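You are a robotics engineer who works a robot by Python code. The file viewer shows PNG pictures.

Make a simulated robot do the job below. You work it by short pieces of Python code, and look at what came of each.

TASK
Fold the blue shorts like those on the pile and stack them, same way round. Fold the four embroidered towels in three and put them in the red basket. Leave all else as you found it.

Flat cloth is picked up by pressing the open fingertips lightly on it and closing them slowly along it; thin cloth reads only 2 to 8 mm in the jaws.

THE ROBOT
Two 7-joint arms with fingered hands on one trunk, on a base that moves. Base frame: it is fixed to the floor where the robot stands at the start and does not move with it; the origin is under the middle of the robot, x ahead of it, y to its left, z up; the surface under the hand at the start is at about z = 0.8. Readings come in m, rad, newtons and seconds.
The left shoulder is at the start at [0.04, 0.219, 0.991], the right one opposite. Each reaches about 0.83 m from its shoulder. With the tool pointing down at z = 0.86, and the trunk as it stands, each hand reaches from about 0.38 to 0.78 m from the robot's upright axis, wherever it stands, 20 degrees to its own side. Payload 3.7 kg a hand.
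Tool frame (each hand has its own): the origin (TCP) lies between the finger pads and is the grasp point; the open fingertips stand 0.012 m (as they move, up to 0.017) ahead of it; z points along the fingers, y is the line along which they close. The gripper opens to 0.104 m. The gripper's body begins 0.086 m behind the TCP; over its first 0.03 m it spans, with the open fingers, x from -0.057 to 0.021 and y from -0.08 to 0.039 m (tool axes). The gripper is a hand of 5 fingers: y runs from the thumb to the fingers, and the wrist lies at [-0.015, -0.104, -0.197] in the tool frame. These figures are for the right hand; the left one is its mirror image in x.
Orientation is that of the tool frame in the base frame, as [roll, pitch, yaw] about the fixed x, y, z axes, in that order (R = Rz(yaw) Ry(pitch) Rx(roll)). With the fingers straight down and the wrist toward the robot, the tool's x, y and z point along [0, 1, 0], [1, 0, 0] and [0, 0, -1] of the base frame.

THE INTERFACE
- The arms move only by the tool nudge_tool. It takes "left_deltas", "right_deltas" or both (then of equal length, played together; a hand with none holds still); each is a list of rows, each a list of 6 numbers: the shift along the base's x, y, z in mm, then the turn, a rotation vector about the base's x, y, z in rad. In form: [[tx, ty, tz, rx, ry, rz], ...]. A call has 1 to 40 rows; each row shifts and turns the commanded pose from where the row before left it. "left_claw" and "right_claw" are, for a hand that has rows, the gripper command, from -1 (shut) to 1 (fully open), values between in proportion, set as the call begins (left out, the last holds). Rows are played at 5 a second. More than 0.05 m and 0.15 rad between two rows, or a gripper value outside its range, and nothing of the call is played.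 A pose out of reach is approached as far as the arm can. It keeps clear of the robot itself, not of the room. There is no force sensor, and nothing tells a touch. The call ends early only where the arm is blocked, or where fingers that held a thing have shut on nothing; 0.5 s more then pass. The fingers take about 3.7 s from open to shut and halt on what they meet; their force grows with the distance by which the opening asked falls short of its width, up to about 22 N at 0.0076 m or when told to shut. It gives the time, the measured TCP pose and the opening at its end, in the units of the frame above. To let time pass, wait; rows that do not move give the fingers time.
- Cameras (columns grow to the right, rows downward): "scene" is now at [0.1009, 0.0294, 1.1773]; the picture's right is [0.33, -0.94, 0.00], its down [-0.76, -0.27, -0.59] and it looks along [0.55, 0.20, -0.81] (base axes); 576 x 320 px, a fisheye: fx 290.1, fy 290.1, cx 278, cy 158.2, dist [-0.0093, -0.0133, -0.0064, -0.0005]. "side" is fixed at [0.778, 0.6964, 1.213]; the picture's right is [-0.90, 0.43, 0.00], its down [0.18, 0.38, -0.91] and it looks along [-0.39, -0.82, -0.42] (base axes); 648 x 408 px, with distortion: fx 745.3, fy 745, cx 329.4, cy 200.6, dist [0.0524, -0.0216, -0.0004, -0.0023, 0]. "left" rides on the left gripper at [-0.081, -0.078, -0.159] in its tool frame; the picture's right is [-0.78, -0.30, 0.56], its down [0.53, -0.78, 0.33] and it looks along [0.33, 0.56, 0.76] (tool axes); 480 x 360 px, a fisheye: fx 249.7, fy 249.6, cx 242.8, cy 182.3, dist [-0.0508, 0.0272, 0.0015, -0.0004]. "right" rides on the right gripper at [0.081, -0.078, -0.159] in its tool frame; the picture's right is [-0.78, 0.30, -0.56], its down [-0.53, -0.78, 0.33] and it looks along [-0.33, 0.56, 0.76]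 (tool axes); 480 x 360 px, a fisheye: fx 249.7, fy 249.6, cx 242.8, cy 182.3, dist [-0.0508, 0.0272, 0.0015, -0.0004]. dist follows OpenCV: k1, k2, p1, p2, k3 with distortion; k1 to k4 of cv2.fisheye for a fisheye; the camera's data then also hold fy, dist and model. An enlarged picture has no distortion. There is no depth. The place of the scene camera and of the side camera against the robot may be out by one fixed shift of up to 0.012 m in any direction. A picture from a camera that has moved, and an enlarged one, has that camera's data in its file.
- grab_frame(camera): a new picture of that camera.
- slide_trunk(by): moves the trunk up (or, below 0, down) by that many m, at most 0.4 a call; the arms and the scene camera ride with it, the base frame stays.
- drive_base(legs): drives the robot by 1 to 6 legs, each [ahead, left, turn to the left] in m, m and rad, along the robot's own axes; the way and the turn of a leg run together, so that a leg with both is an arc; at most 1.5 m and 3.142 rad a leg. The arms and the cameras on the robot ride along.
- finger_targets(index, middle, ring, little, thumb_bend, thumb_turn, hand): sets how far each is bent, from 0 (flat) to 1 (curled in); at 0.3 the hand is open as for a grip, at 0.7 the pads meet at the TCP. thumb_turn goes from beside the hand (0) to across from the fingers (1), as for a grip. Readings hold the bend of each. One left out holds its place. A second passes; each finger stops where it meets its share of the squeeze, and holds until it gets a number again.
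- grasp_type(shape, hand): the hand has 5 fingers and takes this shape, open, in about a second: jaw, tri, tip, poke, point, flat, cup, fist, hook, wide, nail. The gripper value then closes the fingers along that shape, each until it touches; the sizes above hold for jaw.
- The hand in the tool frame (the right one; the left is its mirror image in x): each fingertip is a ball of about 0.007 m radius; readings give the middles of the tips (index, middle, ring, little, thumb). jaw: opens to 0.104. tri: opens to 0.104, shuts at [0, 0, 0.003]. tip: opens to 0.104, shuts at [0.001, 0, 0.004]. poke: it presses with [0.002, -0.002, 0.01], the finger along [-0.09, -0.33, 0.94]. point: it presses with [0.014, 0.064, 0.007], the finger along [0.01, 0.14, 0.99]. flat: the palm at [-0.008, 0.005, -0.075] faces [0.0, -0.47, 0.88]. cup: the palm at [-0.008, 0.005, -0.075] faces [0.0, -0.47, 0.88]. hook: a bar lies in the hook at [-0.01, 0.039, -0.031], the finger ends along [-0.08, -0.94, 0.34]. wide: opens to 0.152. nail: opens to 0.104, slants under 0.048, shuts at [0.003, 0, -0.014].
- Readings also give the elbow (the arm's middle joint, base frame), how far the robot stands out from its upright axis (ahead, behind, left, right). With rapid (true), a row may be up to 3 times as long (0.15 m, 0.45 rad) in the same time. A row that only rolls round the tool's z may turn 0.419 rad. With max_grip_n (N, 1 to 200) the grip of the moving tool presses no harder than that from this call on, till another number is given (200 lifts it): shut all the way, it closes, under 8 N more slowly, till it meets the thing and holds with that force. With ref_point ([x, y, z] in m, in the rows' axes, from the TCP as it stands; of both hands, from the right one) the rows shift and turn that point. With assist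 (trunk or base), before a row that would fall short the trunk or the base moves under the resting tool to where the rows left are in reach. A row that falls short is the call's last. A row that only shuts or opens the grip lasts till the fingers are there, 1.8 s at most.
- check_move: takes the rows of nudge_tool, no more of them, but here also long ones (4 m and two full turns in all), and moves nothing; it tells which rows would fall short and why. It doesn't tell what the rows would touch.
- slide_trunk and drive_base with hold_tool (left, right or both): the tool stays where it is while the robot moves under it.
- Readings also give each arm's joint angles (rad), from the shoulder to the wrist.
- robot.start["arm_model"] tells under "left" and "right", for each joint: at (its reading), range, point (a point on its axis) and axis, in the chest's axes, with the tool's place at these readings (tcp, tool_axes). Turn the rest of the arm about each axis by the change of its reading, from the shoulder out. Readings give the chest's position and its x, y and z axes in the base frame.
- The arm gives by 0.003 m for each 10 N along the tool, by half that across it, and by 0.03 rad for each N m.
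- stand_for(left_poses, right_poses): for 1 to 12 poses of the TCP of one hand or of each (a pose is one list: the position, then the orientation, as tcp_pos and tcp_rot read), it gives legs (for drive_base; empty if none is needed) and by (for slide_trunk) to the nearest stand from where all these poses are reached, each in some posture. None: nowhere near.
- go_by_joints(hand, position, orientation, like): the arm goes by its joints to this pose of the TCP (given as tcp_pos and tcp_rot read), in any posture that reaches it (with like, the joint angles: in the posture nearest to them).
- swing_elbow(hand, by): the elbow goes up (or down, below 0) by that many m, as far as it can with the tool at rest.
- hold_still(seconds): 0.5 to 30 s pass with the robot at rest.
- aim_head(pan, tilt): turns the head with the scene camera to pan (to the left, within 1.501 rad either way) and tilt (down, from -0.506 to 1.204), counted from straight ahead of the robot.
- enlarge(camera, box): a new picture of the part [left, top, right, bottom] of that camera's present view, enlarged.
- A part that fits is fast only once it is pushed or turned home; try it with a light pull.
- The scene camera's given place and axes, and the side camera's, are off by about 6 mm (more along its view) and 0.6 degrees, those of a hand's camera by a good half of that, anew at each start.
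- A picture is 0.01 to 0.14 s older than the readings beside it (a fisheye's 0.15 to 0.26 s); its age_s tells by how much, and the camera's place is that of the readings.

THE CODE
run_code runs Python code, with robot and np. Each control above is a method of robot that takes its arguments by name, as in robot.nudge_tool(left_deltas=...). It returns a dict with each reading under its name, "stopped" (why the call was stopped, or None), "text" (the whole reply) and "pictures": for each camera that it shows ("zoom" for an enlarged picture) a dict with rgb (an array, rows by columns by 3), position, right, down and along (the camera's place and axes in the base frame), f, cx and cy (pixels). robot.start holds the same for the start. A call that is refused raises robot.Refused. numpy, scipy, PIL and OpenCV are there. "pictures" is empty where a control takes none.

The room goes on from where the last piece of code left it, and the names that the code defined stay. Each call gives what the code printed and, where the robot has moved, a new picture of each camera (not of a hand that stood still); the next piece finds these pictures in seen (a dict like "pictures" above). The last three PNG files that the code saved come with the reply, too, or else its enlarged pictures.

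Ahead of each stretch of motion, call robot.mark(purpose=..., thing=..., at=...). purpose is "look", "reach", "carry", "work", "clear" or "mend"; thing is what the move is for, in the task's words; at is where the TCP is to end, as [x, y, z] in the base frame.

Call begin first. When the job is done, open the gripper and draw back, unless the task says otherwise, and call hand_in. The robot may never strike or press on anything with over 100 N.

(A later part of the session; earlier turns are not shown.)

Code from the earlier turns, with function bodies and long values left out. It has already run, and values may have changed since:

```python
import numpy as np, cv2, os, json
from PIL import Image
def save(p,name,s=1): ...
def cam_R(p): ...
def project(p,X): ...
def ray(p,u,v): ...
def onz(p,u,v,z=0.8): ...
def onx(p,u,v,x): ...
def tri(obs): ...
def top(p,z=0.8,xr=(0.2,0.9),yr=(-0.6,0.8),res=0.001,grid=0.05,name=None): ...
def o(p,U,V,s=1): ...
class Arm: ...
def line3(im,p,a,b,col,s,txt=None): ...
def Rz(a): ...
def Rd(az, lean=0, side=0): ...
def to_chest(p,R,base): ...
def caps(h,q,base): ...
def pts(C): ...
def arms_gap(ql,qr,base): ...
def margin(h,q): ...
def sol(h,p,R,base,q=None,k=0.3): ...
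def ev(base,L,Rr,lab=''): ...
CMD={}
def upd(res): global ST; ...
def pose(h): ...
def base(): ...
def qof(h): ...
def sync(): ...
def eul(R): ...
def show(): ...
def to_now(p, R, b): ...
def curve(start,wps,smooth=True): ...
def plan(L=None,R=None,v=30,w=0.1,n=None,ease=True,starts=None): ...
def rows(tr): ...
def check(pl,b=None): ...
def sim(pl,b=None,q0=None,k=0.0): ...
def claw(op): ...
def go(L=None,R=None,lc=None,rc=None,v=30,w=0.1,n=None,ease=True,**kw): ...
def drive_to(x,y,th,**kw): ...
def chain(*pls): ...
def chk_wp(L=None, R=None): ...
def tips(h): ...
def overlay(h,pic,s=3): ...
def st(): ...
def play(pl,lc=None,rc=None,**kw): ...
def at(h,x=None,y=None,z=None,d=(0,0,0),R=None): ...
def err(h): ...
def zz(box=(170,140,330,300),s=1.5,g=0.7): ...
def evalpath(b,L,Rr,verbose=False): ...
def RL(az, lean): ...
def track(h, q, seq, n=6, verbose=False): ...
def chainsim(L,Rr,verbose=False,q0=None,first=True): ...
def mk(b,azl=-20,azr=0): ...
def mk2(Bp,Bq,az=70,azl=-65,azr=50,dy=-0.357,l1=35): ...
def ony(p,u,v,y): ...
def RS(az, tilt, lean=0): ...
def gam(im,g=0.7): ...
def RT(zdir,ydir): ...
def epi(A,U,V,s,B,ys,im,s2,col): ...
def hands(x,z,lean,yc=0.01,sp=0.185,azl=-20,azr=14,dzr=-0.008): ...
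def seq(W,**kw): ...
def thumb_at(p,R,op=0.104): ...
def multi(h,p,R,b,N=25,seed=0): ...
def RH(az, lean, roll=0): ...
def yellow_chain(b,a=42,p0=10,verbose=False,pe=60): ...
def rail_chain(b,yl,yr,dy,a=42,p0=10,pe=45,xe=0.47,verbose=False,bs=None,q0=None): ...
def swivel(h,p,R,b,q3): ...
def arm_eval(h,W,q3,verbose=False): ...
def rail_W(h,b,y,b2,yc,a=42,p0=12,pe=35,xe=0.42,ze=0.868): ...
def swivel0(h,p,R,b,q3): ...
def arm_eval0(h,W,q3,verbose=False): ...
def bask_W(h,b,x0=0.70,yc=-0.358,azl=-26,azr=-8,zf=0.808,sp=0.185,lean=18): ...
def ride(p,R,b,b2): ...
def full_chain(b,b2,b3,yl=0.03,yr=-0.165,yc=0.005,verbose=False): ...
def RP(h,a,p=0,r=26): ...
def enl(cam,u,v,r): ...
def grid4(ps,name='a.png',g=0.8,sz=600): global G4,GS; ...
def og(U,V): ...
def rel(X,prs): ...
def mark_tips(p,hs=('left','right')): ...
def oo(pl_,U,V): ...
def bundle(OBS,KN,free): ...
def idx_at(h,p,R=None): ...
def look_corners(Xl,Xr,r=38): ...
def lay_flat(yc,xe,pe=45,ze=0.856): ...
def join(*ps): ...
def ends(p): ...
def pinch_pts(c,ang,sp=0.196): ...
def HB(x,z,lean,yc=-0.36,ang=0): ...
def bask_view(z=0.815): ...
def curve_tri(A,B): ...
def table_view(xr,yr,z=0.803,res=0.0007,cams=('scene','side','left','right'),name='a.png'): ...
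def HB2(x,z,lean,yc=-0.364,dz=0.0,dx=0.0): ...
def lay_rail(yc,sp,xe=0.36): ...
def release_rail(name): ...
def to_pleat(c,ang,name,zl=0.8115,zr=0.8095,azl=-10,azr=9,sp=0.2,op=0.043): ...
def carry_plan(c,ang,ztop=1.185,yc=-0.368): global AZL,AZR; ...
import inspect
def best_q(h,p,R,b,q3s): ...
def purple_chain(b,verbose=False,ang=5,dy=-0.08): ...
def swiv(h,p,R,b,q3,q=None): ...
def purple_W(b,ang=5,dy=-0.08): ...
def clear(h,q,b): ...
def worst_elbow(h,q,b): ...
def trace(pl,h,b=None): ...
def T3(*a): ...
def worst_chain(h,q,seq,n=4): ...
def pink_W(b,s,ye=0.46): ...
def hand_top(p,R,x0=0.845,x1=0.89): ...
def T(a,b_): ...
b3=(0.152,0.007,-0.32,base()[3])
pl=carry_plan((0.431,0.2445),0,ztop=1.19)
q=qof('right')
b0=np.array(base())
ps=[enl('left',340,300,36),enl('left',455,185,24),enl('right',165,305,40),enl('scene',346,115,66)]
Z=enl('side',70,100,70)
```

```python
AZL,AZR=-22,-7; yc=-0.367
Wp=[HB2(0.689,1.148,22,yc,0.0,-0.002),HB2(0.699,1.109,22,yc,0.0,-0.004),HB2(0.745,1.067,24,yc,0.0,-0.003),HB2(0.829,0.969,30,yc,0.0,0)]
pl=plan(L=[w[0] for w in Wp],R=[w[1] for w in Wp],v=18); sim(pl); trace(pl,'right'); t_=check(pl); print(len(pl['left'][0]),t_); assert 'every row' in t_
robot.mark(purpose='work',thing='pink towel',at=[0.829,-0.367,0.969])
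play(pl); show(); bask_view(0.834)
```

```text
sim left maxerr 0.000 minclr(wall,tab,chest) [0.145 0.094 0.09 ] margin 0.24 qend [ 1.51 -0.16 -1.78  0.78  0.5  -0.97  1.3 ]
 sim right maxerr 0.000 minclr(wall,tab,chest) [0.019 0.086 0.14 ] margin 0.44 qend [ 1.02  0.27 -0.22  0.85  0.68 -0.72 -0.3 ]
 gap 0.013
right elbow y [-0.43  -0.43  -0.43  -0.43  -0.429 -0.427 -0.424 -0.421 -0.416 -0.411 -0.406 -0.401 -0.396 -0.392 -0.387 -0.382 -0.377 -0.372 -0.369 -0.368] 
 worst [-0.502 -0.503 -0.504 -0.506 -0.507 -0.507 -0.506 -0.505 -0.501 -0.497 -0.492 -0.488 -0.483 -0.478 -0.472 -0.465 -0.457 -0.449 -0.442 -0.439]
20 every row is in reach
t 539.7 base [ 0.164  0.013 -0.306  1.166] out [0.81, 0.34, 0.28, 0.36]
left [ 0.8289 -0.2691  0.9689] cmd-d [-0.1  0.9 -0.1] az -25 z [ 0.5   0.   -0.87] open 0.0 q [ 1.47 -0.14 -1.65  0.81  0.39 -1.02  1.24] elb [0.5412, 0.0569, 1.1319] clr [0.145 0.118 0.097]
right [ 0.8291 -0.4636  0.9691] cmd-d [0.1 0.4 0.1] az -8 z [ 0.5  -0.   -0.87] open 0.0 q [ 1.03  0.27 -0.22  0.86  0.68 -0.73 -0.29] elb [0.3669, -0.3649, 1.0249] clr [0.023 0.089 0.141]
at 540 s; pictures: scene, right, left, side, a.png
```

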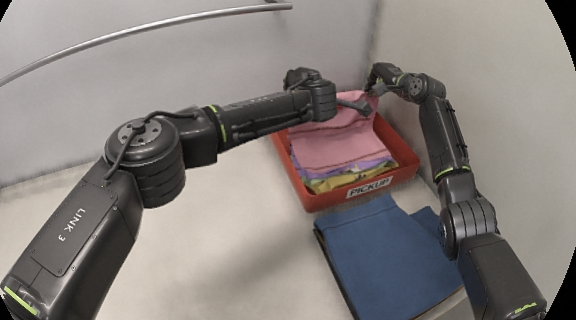

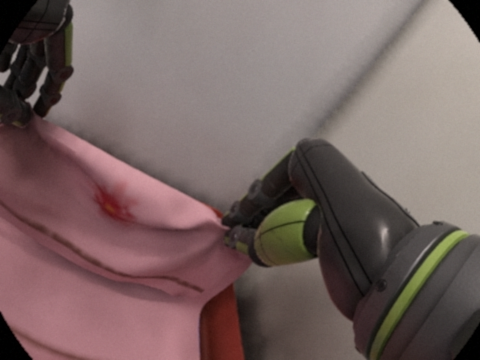

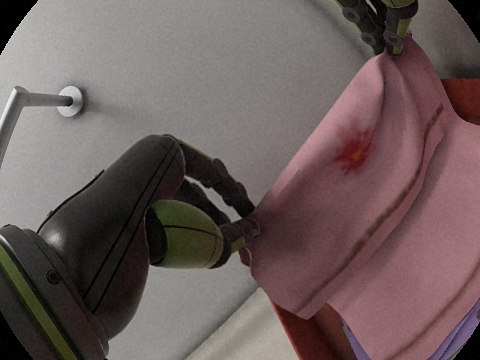

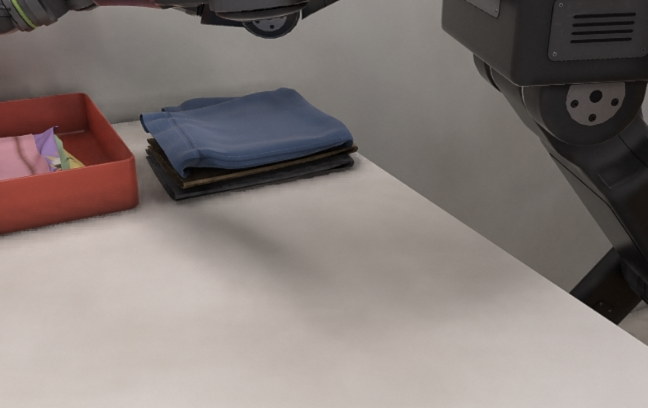

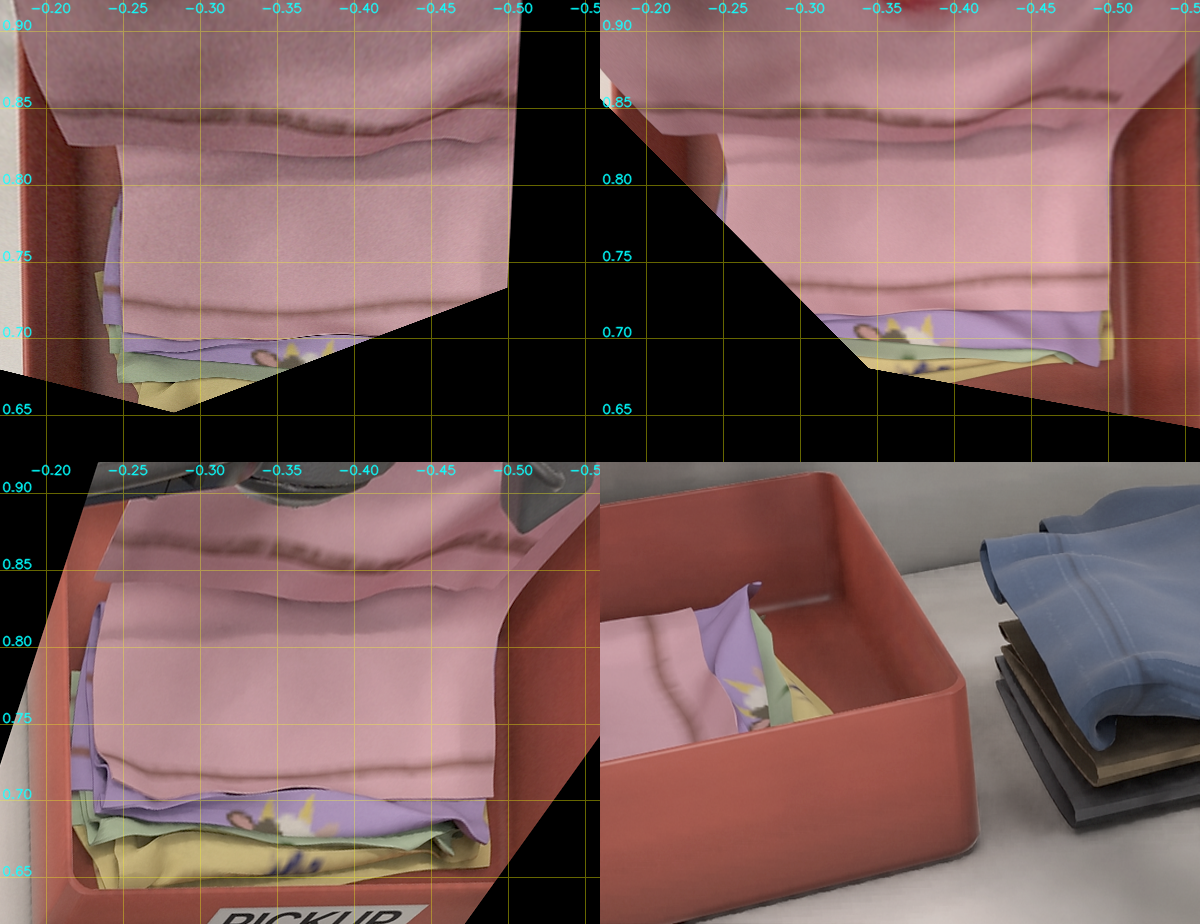

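```python
P={c:robot.grab_frame(camera=c)['pictures'][c] for c in ('left','right','scene')}
def ob(c,X): u,v=project(P[c],np.array([*X,0.834])); return (P[c],u,v)
print('flap L',tri([ob('left',(0.826,-0.215)),ob('right',(0.833,-0.212)),ob('scene',(0.845,-0.232))]))
print('flap R',tri([ob('left',(0.828,-0.483)),ob('right',(0.837,-0.468)),ob('scene',(0.838,-0.468))]))
print('hem L (known on stack)',tri([ob('left',(0.704,-0.25)),ob('scene',(0.722,-0.232))]))
Wp=[HB2(0.846,0.958,32,yc),HB2(0.845,0.943,32,yc),HB2(0.807,0.921,28,yc),HB2(0.759,0.884,21,yc),HB2(0.716,0.851,11,yc)]
pl=plan(L=[w[0] for w in Wp],R=[w[1] for w in Wp],v=14); sim(pl); trace(pl,'right'); print(len(pl['left'][0]),check(pl))
```

```text
flap L (array([ 0.8191, -0.2236,  0.853 ]), [0.006, 0.0028, 0.0038])
flap R (array([ 0.8206, -0.4617,  0.8515]), [0.0099, 0.0052, 0.0069])
hem L (known on stack) (array([ 0.714 , -0.2399,  0.8297]), [0.012, 0.012])
 sim left maxerr 0.000 minclr(wall,tab,chest) [0.13  0.043 0.088] margin 0.20 qend [ 1.29 -0.11 -1.63  1.02  0.52 -1.15  1.3 ]
 sim right maxerr 0.000 minclr(wall,tab,chest) [0.02  0.026 0.136] margin 0.64 qend [ 0.73  0.4  -0.24  1.18  0.61 -1.02 -0.14]
 gap 0.014
right elbow y [-0.368 -0.366 -0.362 -0.359 -0.358 -0.361 -0.365 -0.368 -0.371 -0.373 -0.375 -0.376 -0.378 -0.38  -0.382 -0.384 -0.385 -0.386] 
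 worst [-0.439 -0.434 -0.424 -0.419 -0.418 -0.425 -0.437 -0.447 -0.453 -0.458 -0.462 -0.466 -0.47  -0.472 -0.474 -0.476 -0.477 -0.477]
18 every row is in reach
at 540 s; pictures: scene, side
```

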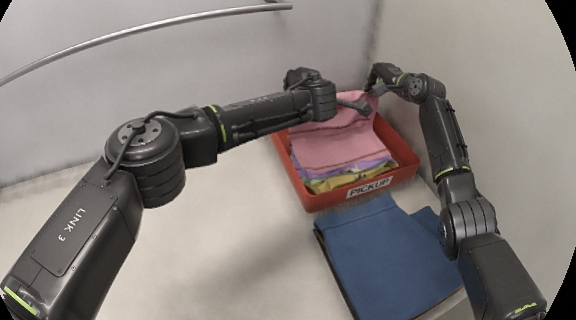

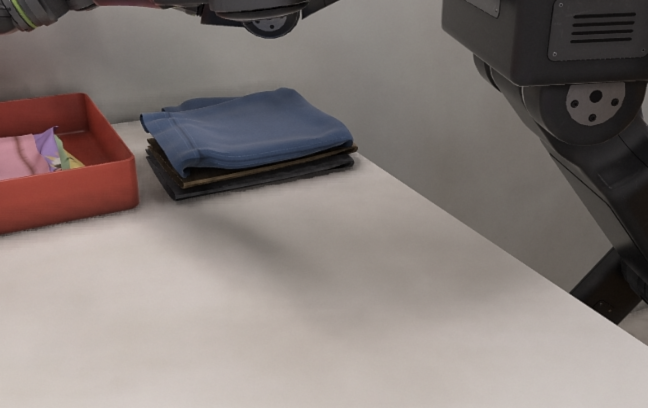

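```python
Wp=[HB2(0.845,0.960,32,yc),HB2(0.844,0.947,32,yc),HB2(0.805,0.930,28,yc),HB2(0.757,0.889,21,yc),HB2(0.715,0.851,11,yc)]
pl=plan(L=[w[0] for w in Wp],R=[w[1] for w in Wp],v=14); sim(pl); t_=check(pl); print(len(pl['left'][0]),t_); assert 'every row' in t_
robot.mark(purpose='work',thing='pink towel',at=[0.715,-0.367,0.851])
play(pl); show(); bask_view(0.84)
```

```text
sim left maxerr 0.000 minclr(wall,tab,chest) [0.131 0.043 0.089] margin 0.21 qend [ 1.29 -0.11 -1.63  1.02  0.52 -1.15  1.31]
 sim right maxerr 0.000 minclr(wall,tab,chest) [0.02  0.025 0.137] margin 0.64 qend [ 0.73  0.4  -0.24  1.18  0.61 -1.02 -0.14]
 gap 0.014
18 every row is in reach
t 543.6 base [ 0.164  0.013 -0.306  1.168] out [0.71, 0.34, 0.28, 0.4]
left [ 0.7148 -0.2689  0.8511] cmd-d [-0.2  1.1  0.1] az -22 z [ 0.19  0.   -0.98] open 0.0 q [ 1.24 -0.1  -1.54  1.03  0.44 -1.18  1.26] elb [0.5331, 0.072, 1.0682] clr [0.223 0.047 0.09 ]
right [ 0.7149 -0.4633  0.851 ] cmd-d [-0.1  0.7  0. ] az -7 z [ 0.19  0.   -0.98] open 0.0 q [ 0.73  0.4  -0.24  1.19  0.61 -1.02 -0.14] elb [0.2959, -0.3822, 0.962] clr [0.022 0.027 0.144]
at 544 s; pictures: scene, right, left, side, a.png
```

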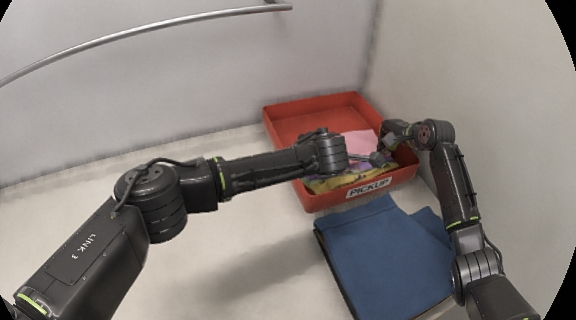

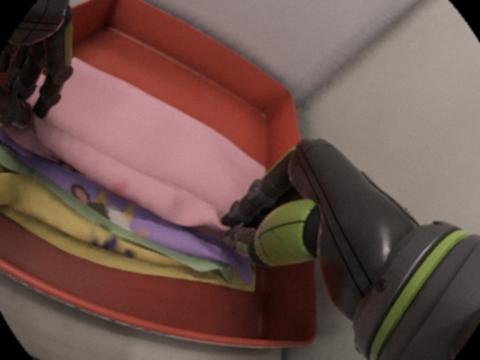

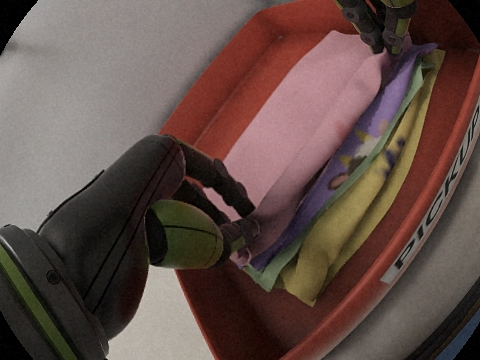

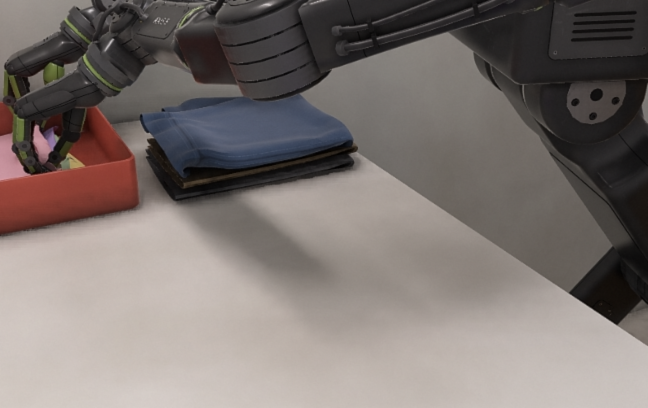

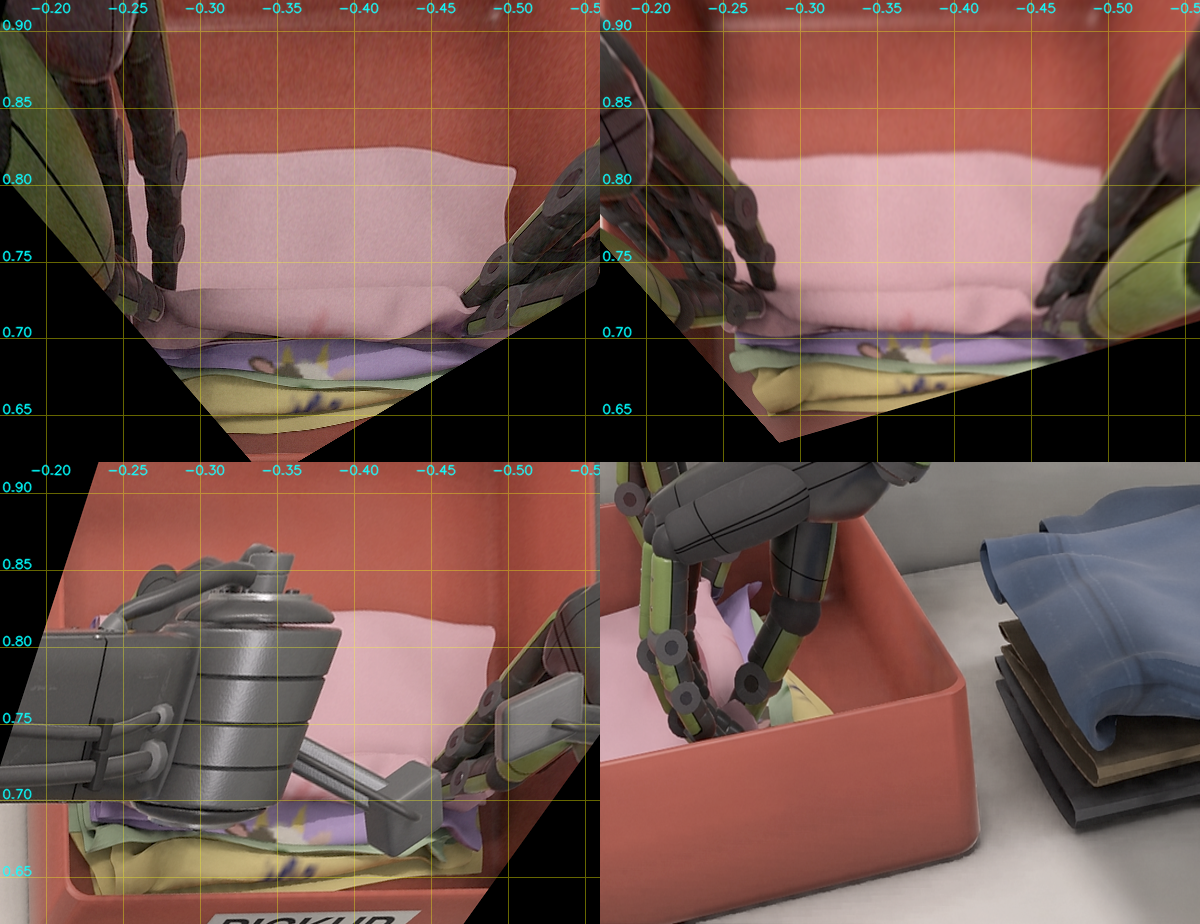

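```python
p1=plan(L=[at('left',d=(-0.002,0,0.003))],R=[at('right',d=(-0.002,0,0.003))],n=5,ease=False)
e=ends(p1)
W={'left':[(e['left'][0]+[0,0,0.03],e['left'][1]),(e['left'][0]+[-0.003,0.02,0.08],RL(-19,14)),(e['left'][0]+[-0.01,0.10,0.17],RL(-14,20))],
   'right':[(e['right'][0]+[0,0,0.03],e['right'][1]),(e['right'][0]+[-0.003,0.01,0.08],RL(-6,14)),(e['right'][0]+[-0.005,0.05,0.175],RL(-4,20))]}
p2=plan(L=W['left'],R=W['right'],v=22,starts=e)
pl=join(p1,p2); sim(pl); trace(pl,'right'); t_=check(pl); print(len(pl['left'][0]),t_); assert 'every row' in t_
robot.mark(purpose='clear',thing='pink towel',at=pl['left'][0][-1].round(3).tolist())
play(pl,lc=0.038,rc=0.038); show(); bask_view(0.838)
```

```text
sim left maxerr 0.000 minclr(wall,tab,chest) [0.222 0.043 0.088] margin 0.29 qend [ 1.46  0.21 -1.42  1.67  0.48 -1.66  1.36]
 sim right maxerr 0.000 minclr(wall,tab,chest) [0.02  0.026 0.144] margin 0.68 qend [ 0.85  0.43 -0.21  1.57  0.61 -1.32  0.03]
 gap 0.013
right elbow y [-0.385 -0.386 -0.386 -0.386 -0.386 -0.387 -0.388 -0.39  -0.394 -0.396 -0.398 -0.4   -0.4   -0.401 -0.401 -0.401 -0.4   -0.4  ] 
 worst [-0.478 -0.478 -0.478 -0.479 -0.479 -0.479 -0.48  -0.483 -0.486 -0.49  -0.494 -0.496 -0.498 -0.499 -0.5   -0.501 -0.501 -0.501]
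18 every row is in reach
t 548.3 base [ 0.163  0.014 -0.306  1.168] out [0.7, 0.34, 0.32, 0.41]
left [ 0.7025 -0.1695  1.0245] cmd-d [-0.5  0.5  0.5] az -15 z [ 0.34 -0.   -0.94] open 0.0374 q [ 1.48  0.21 -1.44  1.68  0.51 -1.66  1.38] elb [0.579, 0.1619, 1.1441] clr [0.26  0.152 0.143]
right [ 0.7077 -0.413   1.0293] cmd-d [-0.3  1.   0.3] az -4 z [ 0.34  0.   -0.94] open 0.0378 q [ 0.86  0.43 -0.21  1.58  0.61 -1.32  0.04] elb [0.314, -0.3969, 0.9921] clr [0.065 0.057 0.158]
at 548 s; pictures: scene, right, left, side, a.png
```

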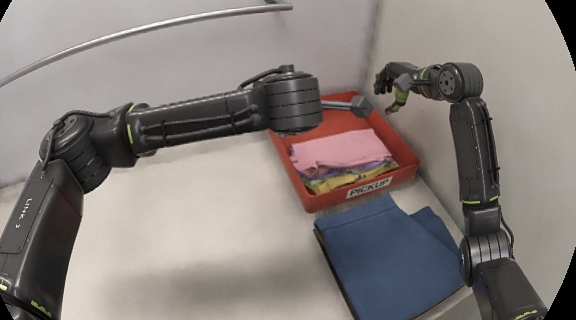

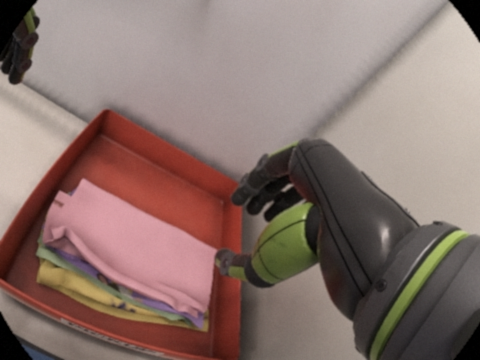

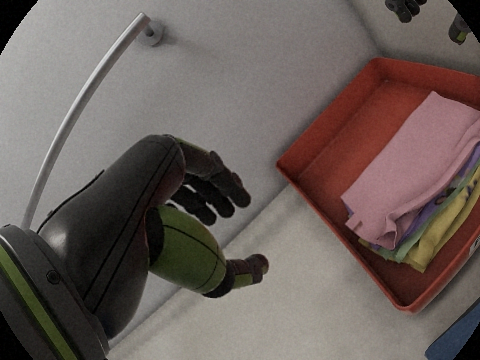

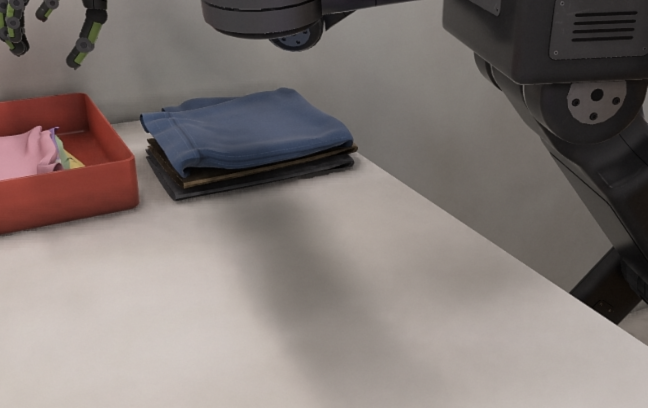

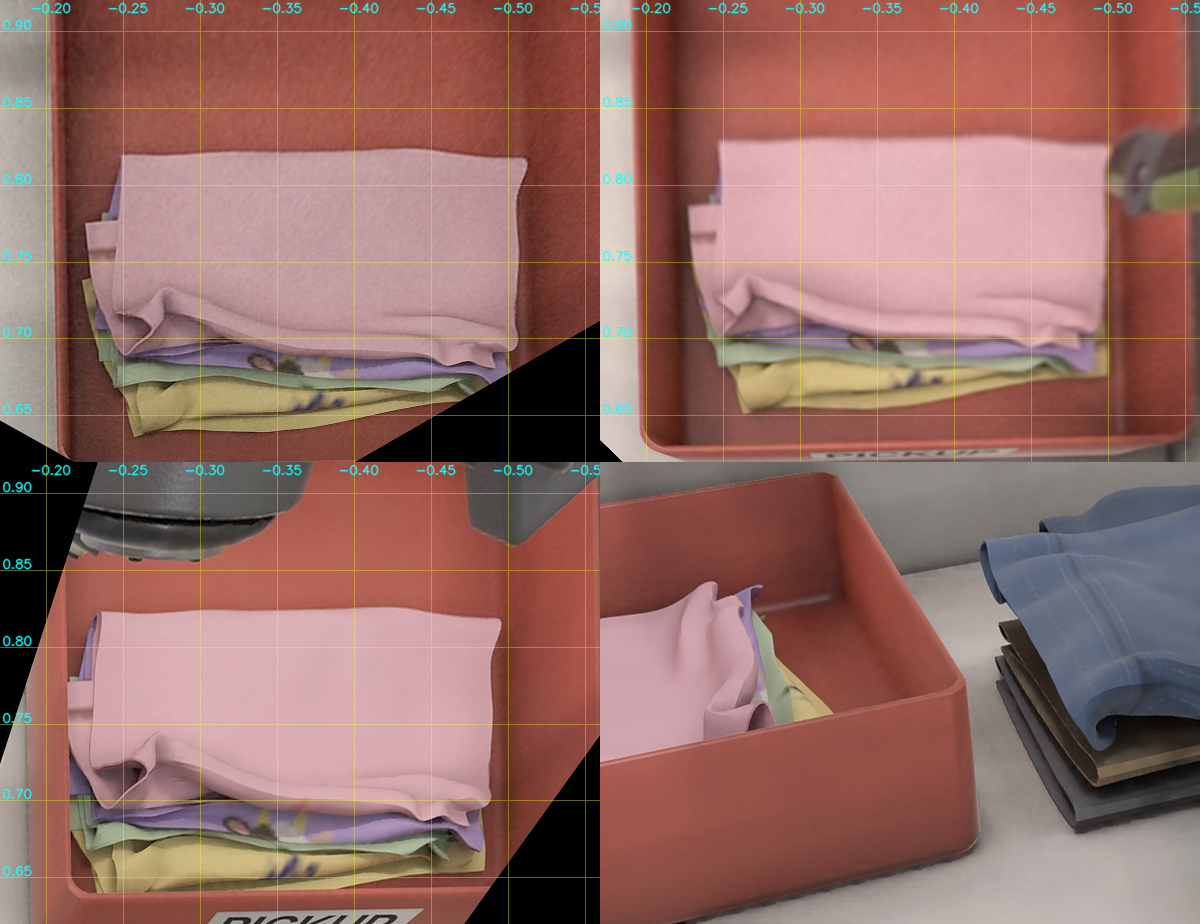

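```python
ps=[enl('left',385,225,48),enl('right',75,245,48),enl('right',180,305,42),enl('scene',340,158,56)]; grid4(ps,g=0.65)
Z=enl('side',40,155,42); Image.fromarray(gam(Z['rgb'],0.8)).save('b.png')
```

```text
at 548 s; pictures: a.png, b.png
```

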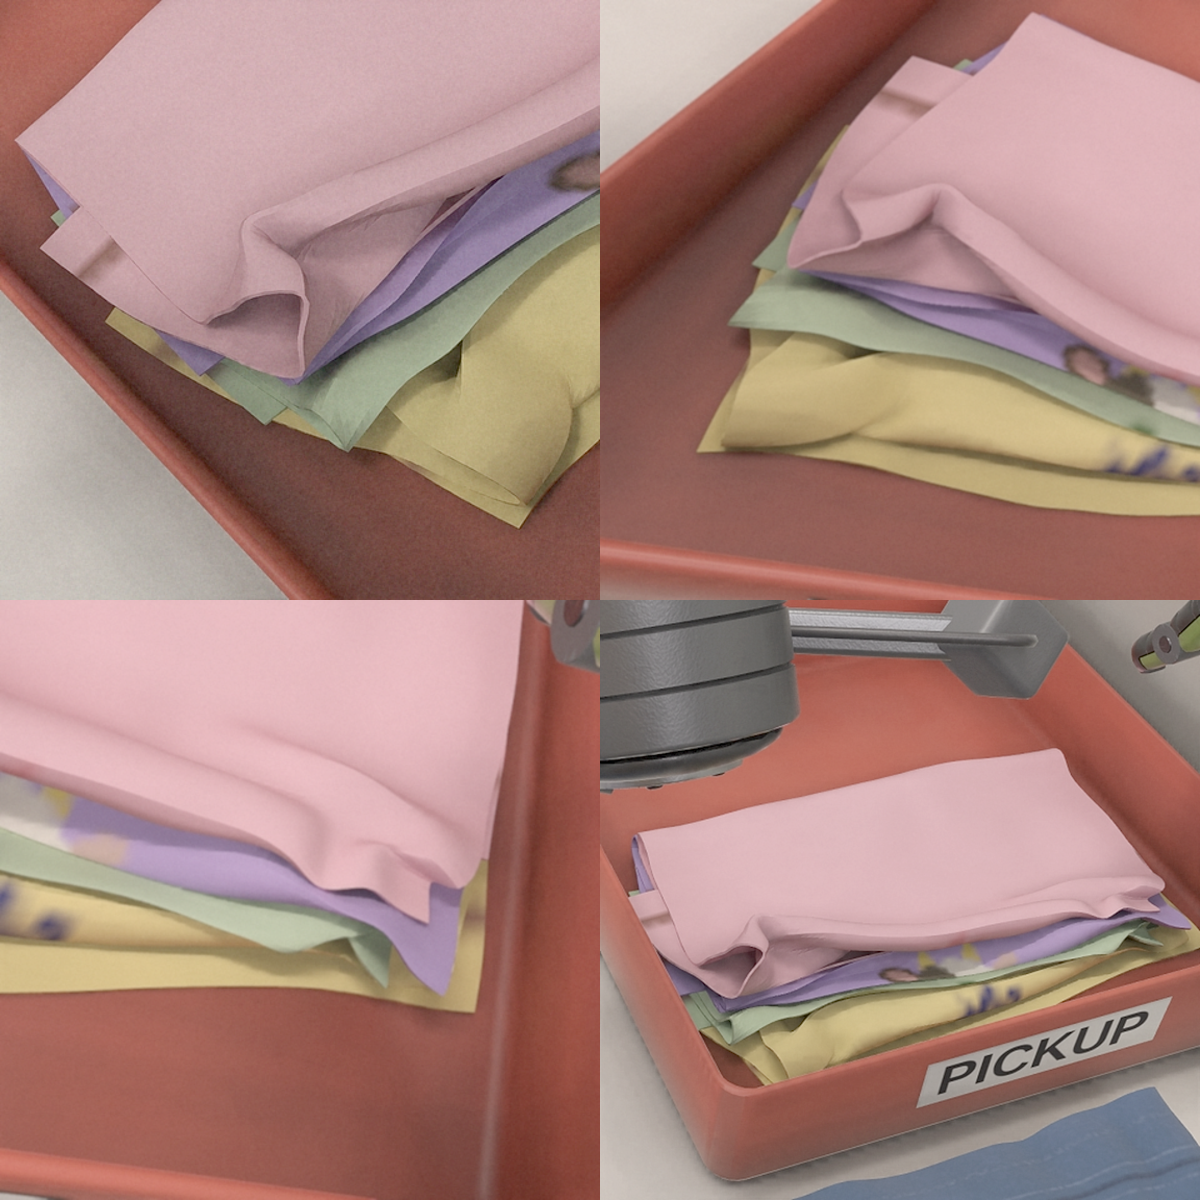

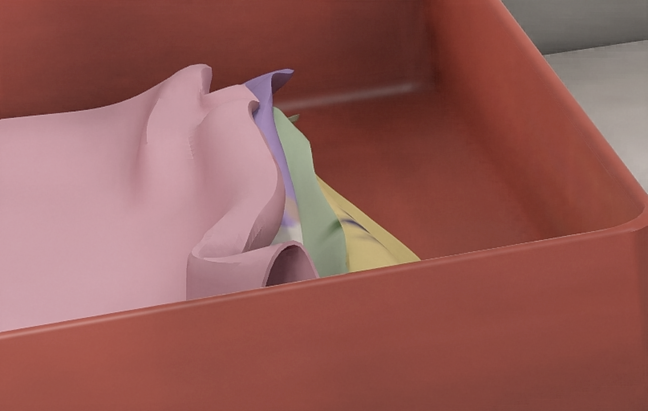

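```python
print('far L',tri([og(16,140),og(1032,14),og(638,833)]))
print('tuft top',tri([og(248,222),og(943,184),og(760,916)]))
print('loop bottom',tri([og(303,376),og(787,266),og(735,997)]))
print('edge kink',tri([og(208,322),og(842,196),og(697,962)]))
print('flap corner',tri([og(41,247),og(911,57),og(628,895)]))
print('right tip',tri([og(428,922),og(1160,909)]),tri([og(428,922),o(Z,256,103,1)]))
print('right ridge',tri([og(345,775),o(Z,178,72,1)]), tri([og(465,880),o(Z,210,68,1)]))
```

```text
far L (array([ 0.8402, -0.2459,  0.8181]), [0.0058, 0.0025, 0.0034])
tuft top (array([ 0.731 , -0.2709,  0.8503]), [0.0065, 0.0046, 0.0026])
loop bottom (array([ 0.6998, -0.2475,  0.8285]), [0.0081, 0.0047, 0.0038])
edge kink (array([ 0.7322, -0.2416,  0.8204]), [0.0076, 0.0021, 0.0056])
flap corner (array([ 0.7951, -0.223 ,  0.817 ]), [0.0053, 0.0026, 0.0028])
right tip (array([ 0.7002, -0.4922,  0.8175]), [0.0006, 0.0006]) (array([ 0.6966, -0.4906,  0.817 ]), [0.0042, 0.0042])
right ridge (array([ 0.7186, -0.4458,  0.8443]), [0.002, 0.002]) (array([ 0.707 , -0.4949,  0.8286]), [0.0028, 0.0028])
at 548 s; pictures: none, as the robot has not moved
```

```python
yc=-0.365
l0,r0=HB2(0.764,0.90,14,yc); l0[0][1]+=0.012; r0[0][1]+=0.006
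Wp=[(l0,r0),HB2(0.768,0.852,11,yc),HB2(0.752,0.843,10,yc),HB2(0.722,0.841,9,yc),HB2(0.700,0.837,8,yc),HB2(0.692,0.836,8,yc)]
pA=plan(L=[w[0] for w in Wp[:2]],R=[w[1] for w in Wp[:2]],v=22)
pB=plan(L=[w[0] for w in Wp[2:]],R=[w[1] for w in Wp[2:]],v=10,starts=ends(pA))
pl=join(pA,pB); sim(pl); trace(pl,'right'); t_=check(pl); print(len(pl['left'][0]),t_); assert 'every row' in t_
robot.mark(purpose='work',thing='pink towel',at=[0.692,-0.365,0.836])
play(pl,lc=0.013,rc=0.013); show(); bask_view(0.828)
```

```text
sim left maxerr 0.000 minclr(wall,tab,chest) [0.181 0.031 0.084] margin 0.23 qend [ 1.22 -0.1  -1.55  1.06  0.48 -1.2   1.28]
 sim right maxerr 0.000 minclr(wall,tab,chest) [0.022 0.019 0.137] margin 0.69 qend [ 0.68  0.43 -0.24  1.24  0.61 -1.07 -0.12]
 gap 0.014
right elbow y [-0.4   -0.399 -0.397 -0.394 -0.391 -0.388 -0.385 -0.382 -0.379 -0.376 -0.373 -0.37  -0.369 -0.369 -0.371 -0.373 -0.376 -0.379 -0.382 -0.385 -0.387 -0.388 -0.389] 
 worst [-0.5   -0.499 -0.496 -0.491 -0.485 -0.48  -0.474 -0.468 -0.461 -0.454 -0.446 -0.439 -0.436 -0.438 -0.441 -0.448 -0.455 -0.462 -0.468 -0.473 -0.478 -0.481 -0.483]
23 every row is in reach
t 553.6 base [ 0.163  0.013 -0.306  1.168] out [0.7, 0.34, 0.28, 0.41]
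left [ 0.6919 -0.267   0.8365] cmd-d [-0.1  1.   0.5] az -22 z [ 0.14 -0.   -0.99] open 0.014 q [ 1.21 -0.09 -1.53  1.09  0.45 -1.22  1.28] elb [0.5311, 0.0771, 1.0579] clr [0.226 0.034 0.088]
right [ 0.6926 -0.4616  0.8369] cmd-d [0.6 0.4 0.9] az -7 z [ 0.14 -0.   -0.99] open 0.0115 q [ 0.68  0.43 -0.25  1.25  0.61 -1.07 -0.12] elb [0.282, -0.3869, 0.955] clr [0.023 0.02  0.148]
at 554 s; pictures: scene, right, left, side, a.png
```

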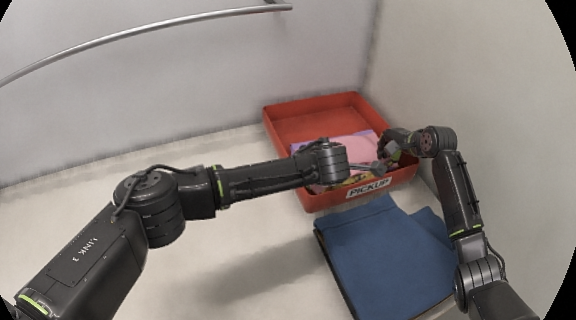

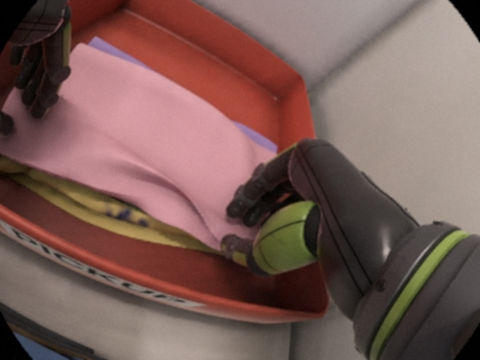

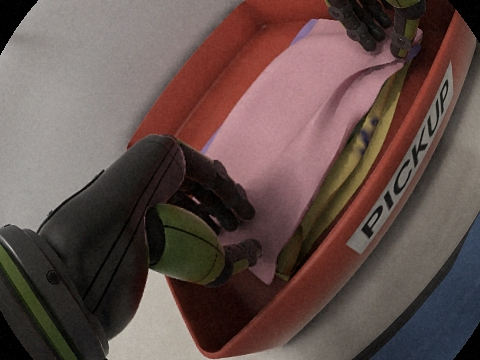

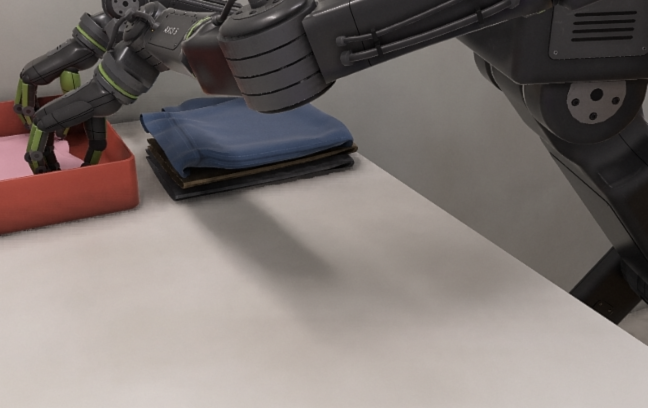

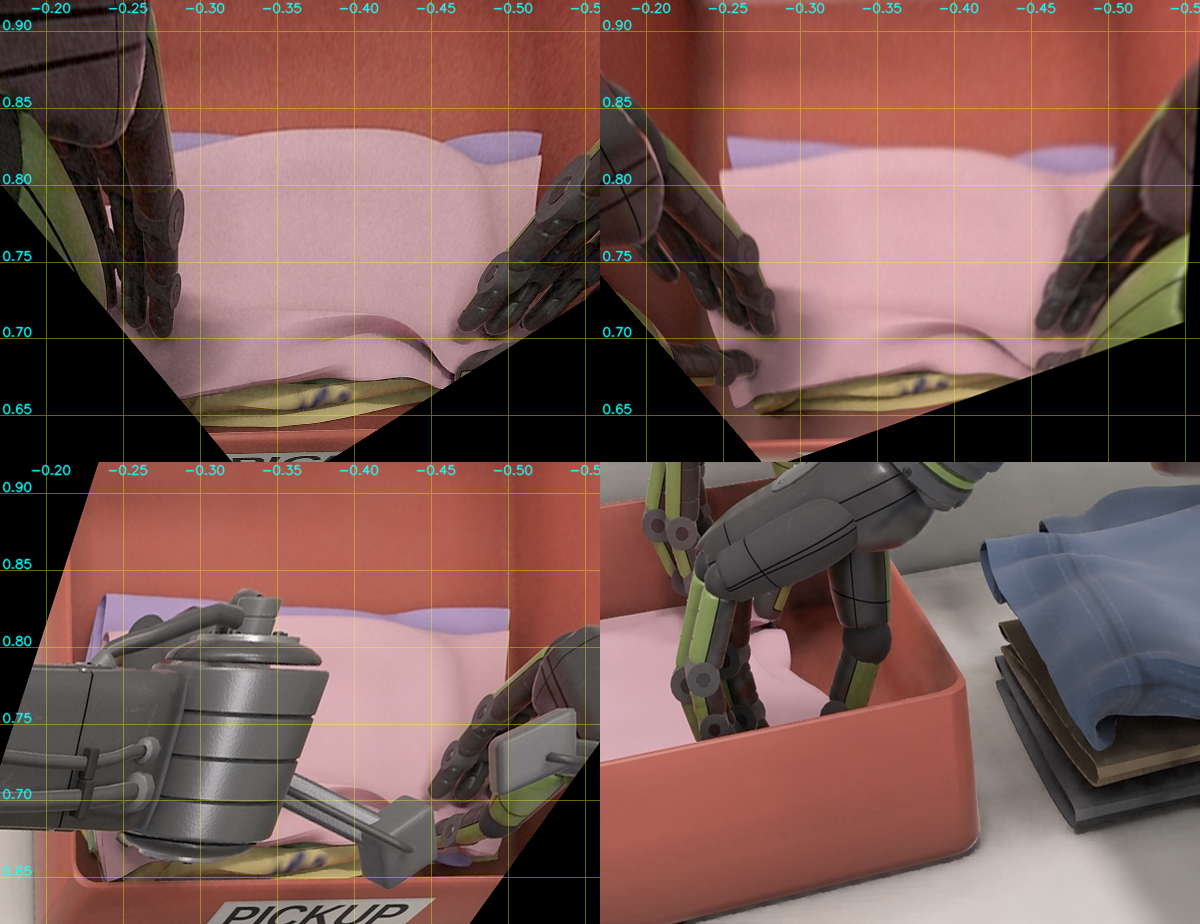

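```python
e={h:CMD[h] for h in ('left','right')}
W={'left':[(e['left'][0]+[0.002,0,0.03],e['left'][1]),(e['left'][0]+[0.006,0.02,0.09],RL(-19,13)),(e['left'][0]+[0.008,0.10,0.19],RL(-14,20))],
   'right':[(e['right'][0]+[0.002,0,0.03],e['right'][1]),(e['right'][0]+[0.006,0.01,0.09],RL(-6,13)),(e['right'][0]+[0.012,0.05,0.195],RL(-4,20))]}
pl=plan(L=W['left'],R=W['right'],v=22); sim(pl); t_=check(pl); print(len(pl['left'][0]),t_); assert 'every row' in t_
robot.mark(purpose='clear',thing='pink towel',at=pl['left'][0][-1].round(3).tolist())
play(pl,lc=0.04,rc=0.04); show(); bask_view(0.826)
ps=[enl('left',385,225,48),enl('right',75,245,48),enl('right',170,295,50),enl('scene',340,160,56)]; grid4(ps,g=0.65,name='b.png') if 'name' in inspect.signature(grid4).parameters else None
```

```text
sim left maxerr 0.000 minclr(wall,tab,chest) [0.224 0.031 0.087] margin 0.30 qend [ 1.46  0.21 -1.41  1.69  0.48 -1.67  1.36]
 sim right maxerr 0.000 minclr(wall,tab,chest) [0.022 0.019 0.148] margin 0.68 qend [ 0.85  0.44 -0.21  1.59  0.62 -1.33  0.05]
 gap 0.013
14 every row is in reach
t 556.8 base [ 0.163  0.014 -0.306  1.168] out [0.7, 0.34, 0.32, 0.42]
left [ 0.7008 -0.1671  1.0267] cmd-d [0.8 0.9 0.7] az -15 z [ 0.34  0.   -0.94] open 0.0388 q [ 1.48  0.21 -1.43  1.69  0.5  -1.67  1.38] elb [0.579, 0.1622, 1.1441] clr [0.262 0.153 0.143]
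right [ 0.7039 -0.4124  1.0319] cmd-d [-0.1 -0.4  0.9] az -4 z [ 0.34 -0.   -0.94] open 0.0381 q [ 0.86  0.44 -0.22  1.59  0.62 -1.34  0.05] elb [0.312, -0.3999, 0.993] clr [0.067 0.058 0.16 ]
at 557 s; pictures: scene, right, left, side, a.png, b.png
```

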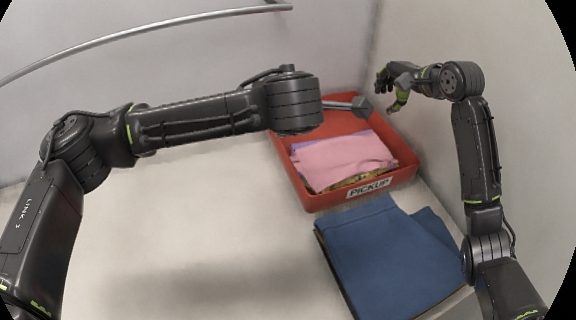

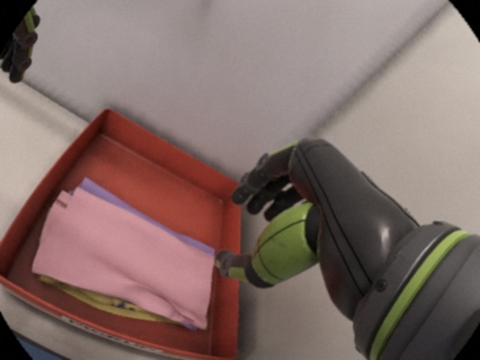

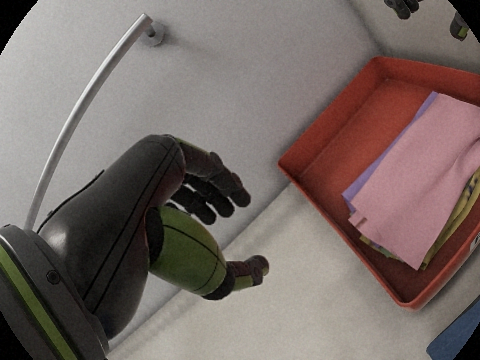

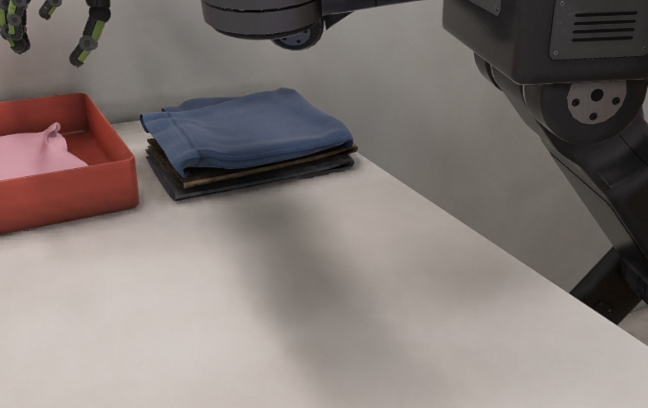

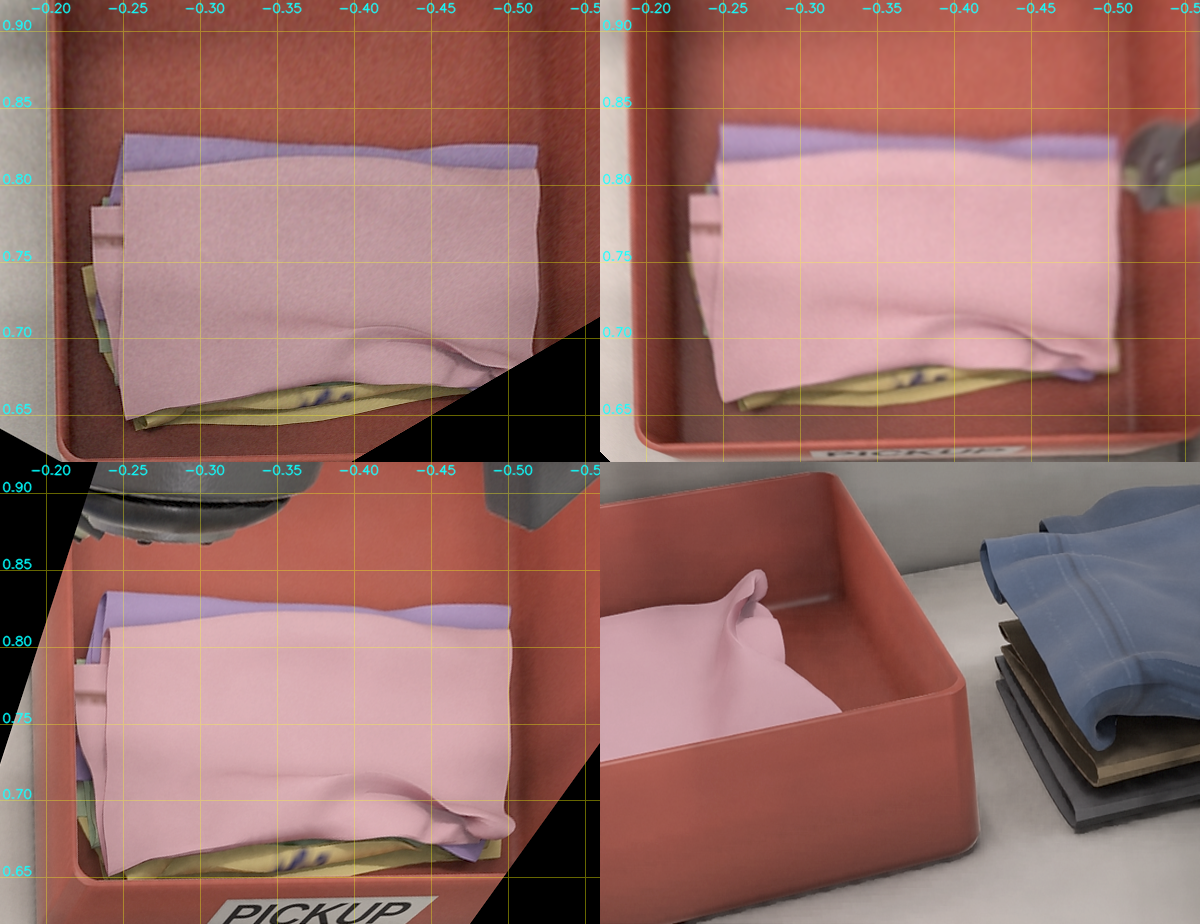

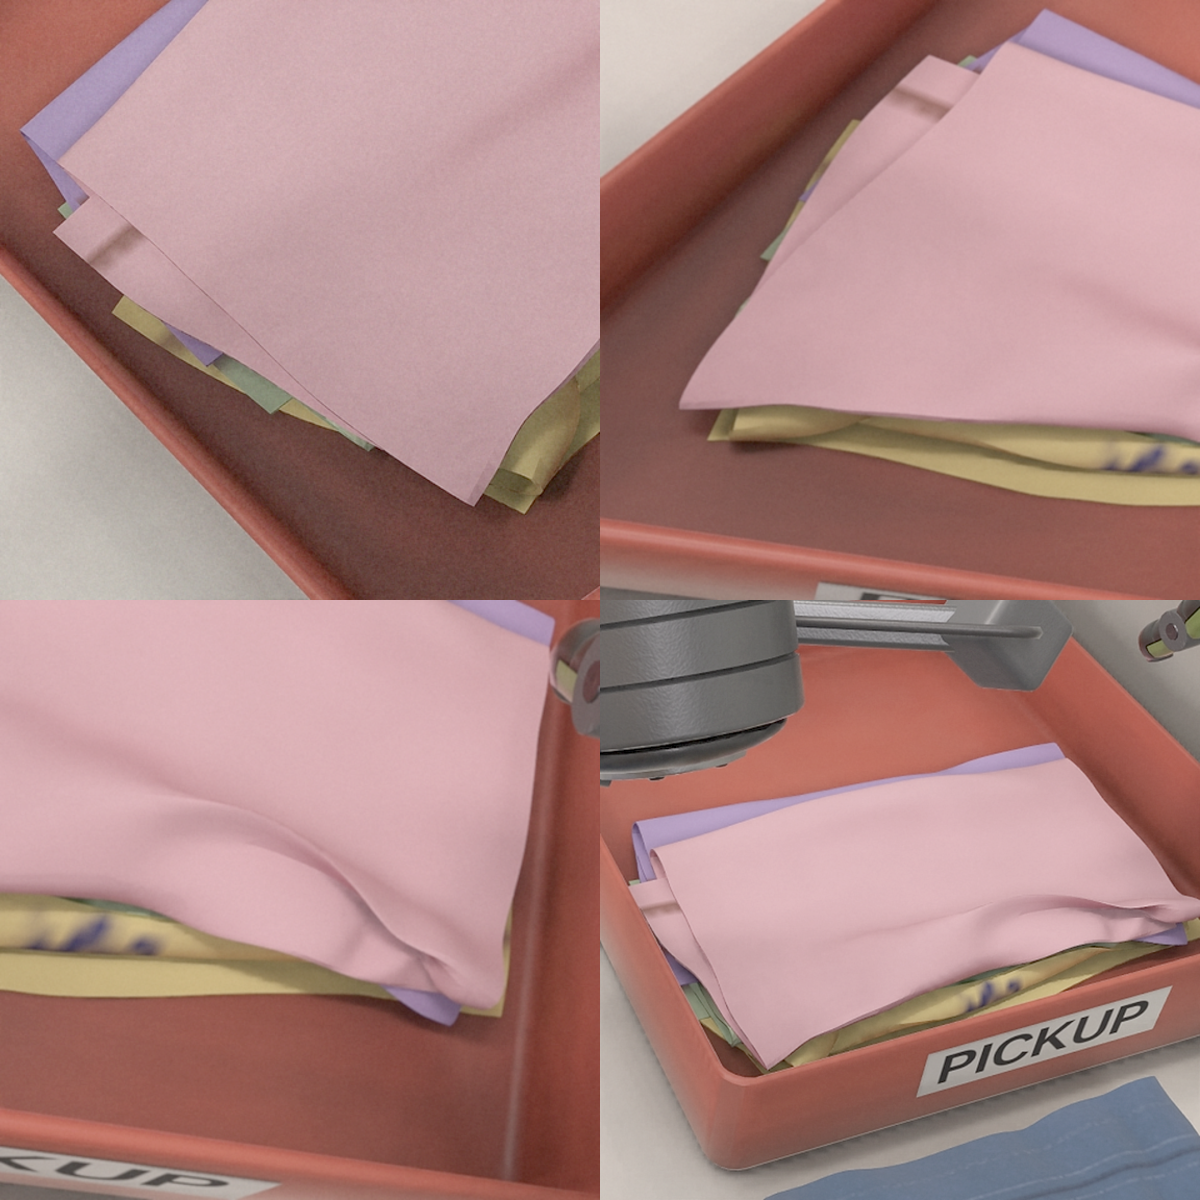

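```python
pl=plan(L=[at('left',d=(0,0.09,0.03))],R=[at('right',d=(0.005,0.05,0.03))],n=8); sim(pl); trace(pl,'right'); assert 'every row' in check(pl)
robot.mark(purpose='clear',thing='pink towel',at=[0.52,-0.30,1.06])
play(pl,lc=0.104,rc=0.104)
r_=upd(robot.drive_base(legs=[[-0.2,0,0]])); sync(); print(r_.get('stopped')); show()
Ps=robot.grab_frame(camera='scene')['pictures']['scene']
u,v=project(Ps,np.array([0.45,-0.35,0.865])); Zp=enl('scene',u,v,70)
u,v=project(Ps,np.array([0.80,-0.37,0.83])); Zb=enl('scene',u,v,55)
Zs=enl('side',250,140,125)
Pr=robot.grab_frame(camera='right')['pictures']['right']
grid4([Zp,Zb,Zp,Zb],g=0.75); im=np.array(Image.open('a.png'))[:600]
s2=np.array(Image.fromarray(gam(Zs['rgb'],0.7)).resize((1200,int(1200*Zs['rgb'].shape[0]/Zs['rgb'].shape[1]))))
Image.fromarray(np.vstack([im[:,:,:3],s2])).save('a.png')
S0=robot.start['pictures']; print(S0.keys())
Image.fromarray(np.hstack([S0['side']['rgb'],robot.grab_frame(camera='side')['pictures']['side']['rgb']])).save('b.png')
```

```text
sim left maxerr 0.000 minclr(wall,tab,chest) [0.262 0.142 0.143] margin 0.31 qend [ 1.5   0.49 -1.36  1.96  0.59 -1.7   1.33]
 sim right maxerr 0.000 minclr(wall,tab,chest) [0.065 0.057 0.149] margin 0.57 qend [ 0.91  0.37 -0.28  1.66  0.54 -1.43  0.16]
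 gap 0.048
right elbow y [-0.402 -0.401 -0.4   -0.397 -0.395 -0.392 -0.389 -0.387 -0.386] 
 worst [-0.501 -0.501 -0.5   -0.499 -0.497 -0.495 -0.493 -0.492 -0.491]
None
t 561.7 base [-0.03   0.076 -0.31   1.168] out [0.71, 0.34, 0.42, 0.4]
left [ 0.5079 -0.0149  1.0563] cmd-d [0. 0. 0.] az -15 z [ 0.34  0.   -0.94] open 0.0955 q [ 1.51  0.48 -1.36  1.97  0.59 -1.71  1.34] elb [0.3881, 0.3099, 1.1549] clr [0.454 0.296 0.158]
right [ 0.5166 -0.3001  1.0617] cmd-d [0. 0. 0.] az -4 z [ 0.34 -0.   -0.94] open 0.0945 q [ 0.92  0.37 -0.28  1.66  0.54 -1.44  0.16] elb [0.1429, -0.3231, 1.003] clr [0.178 0.134 0.15 ]
dict_keys(['scene', 'right', 'left', 'side'])
at 565 s; pictures: scene, right, left, side, a.png, b.png
```

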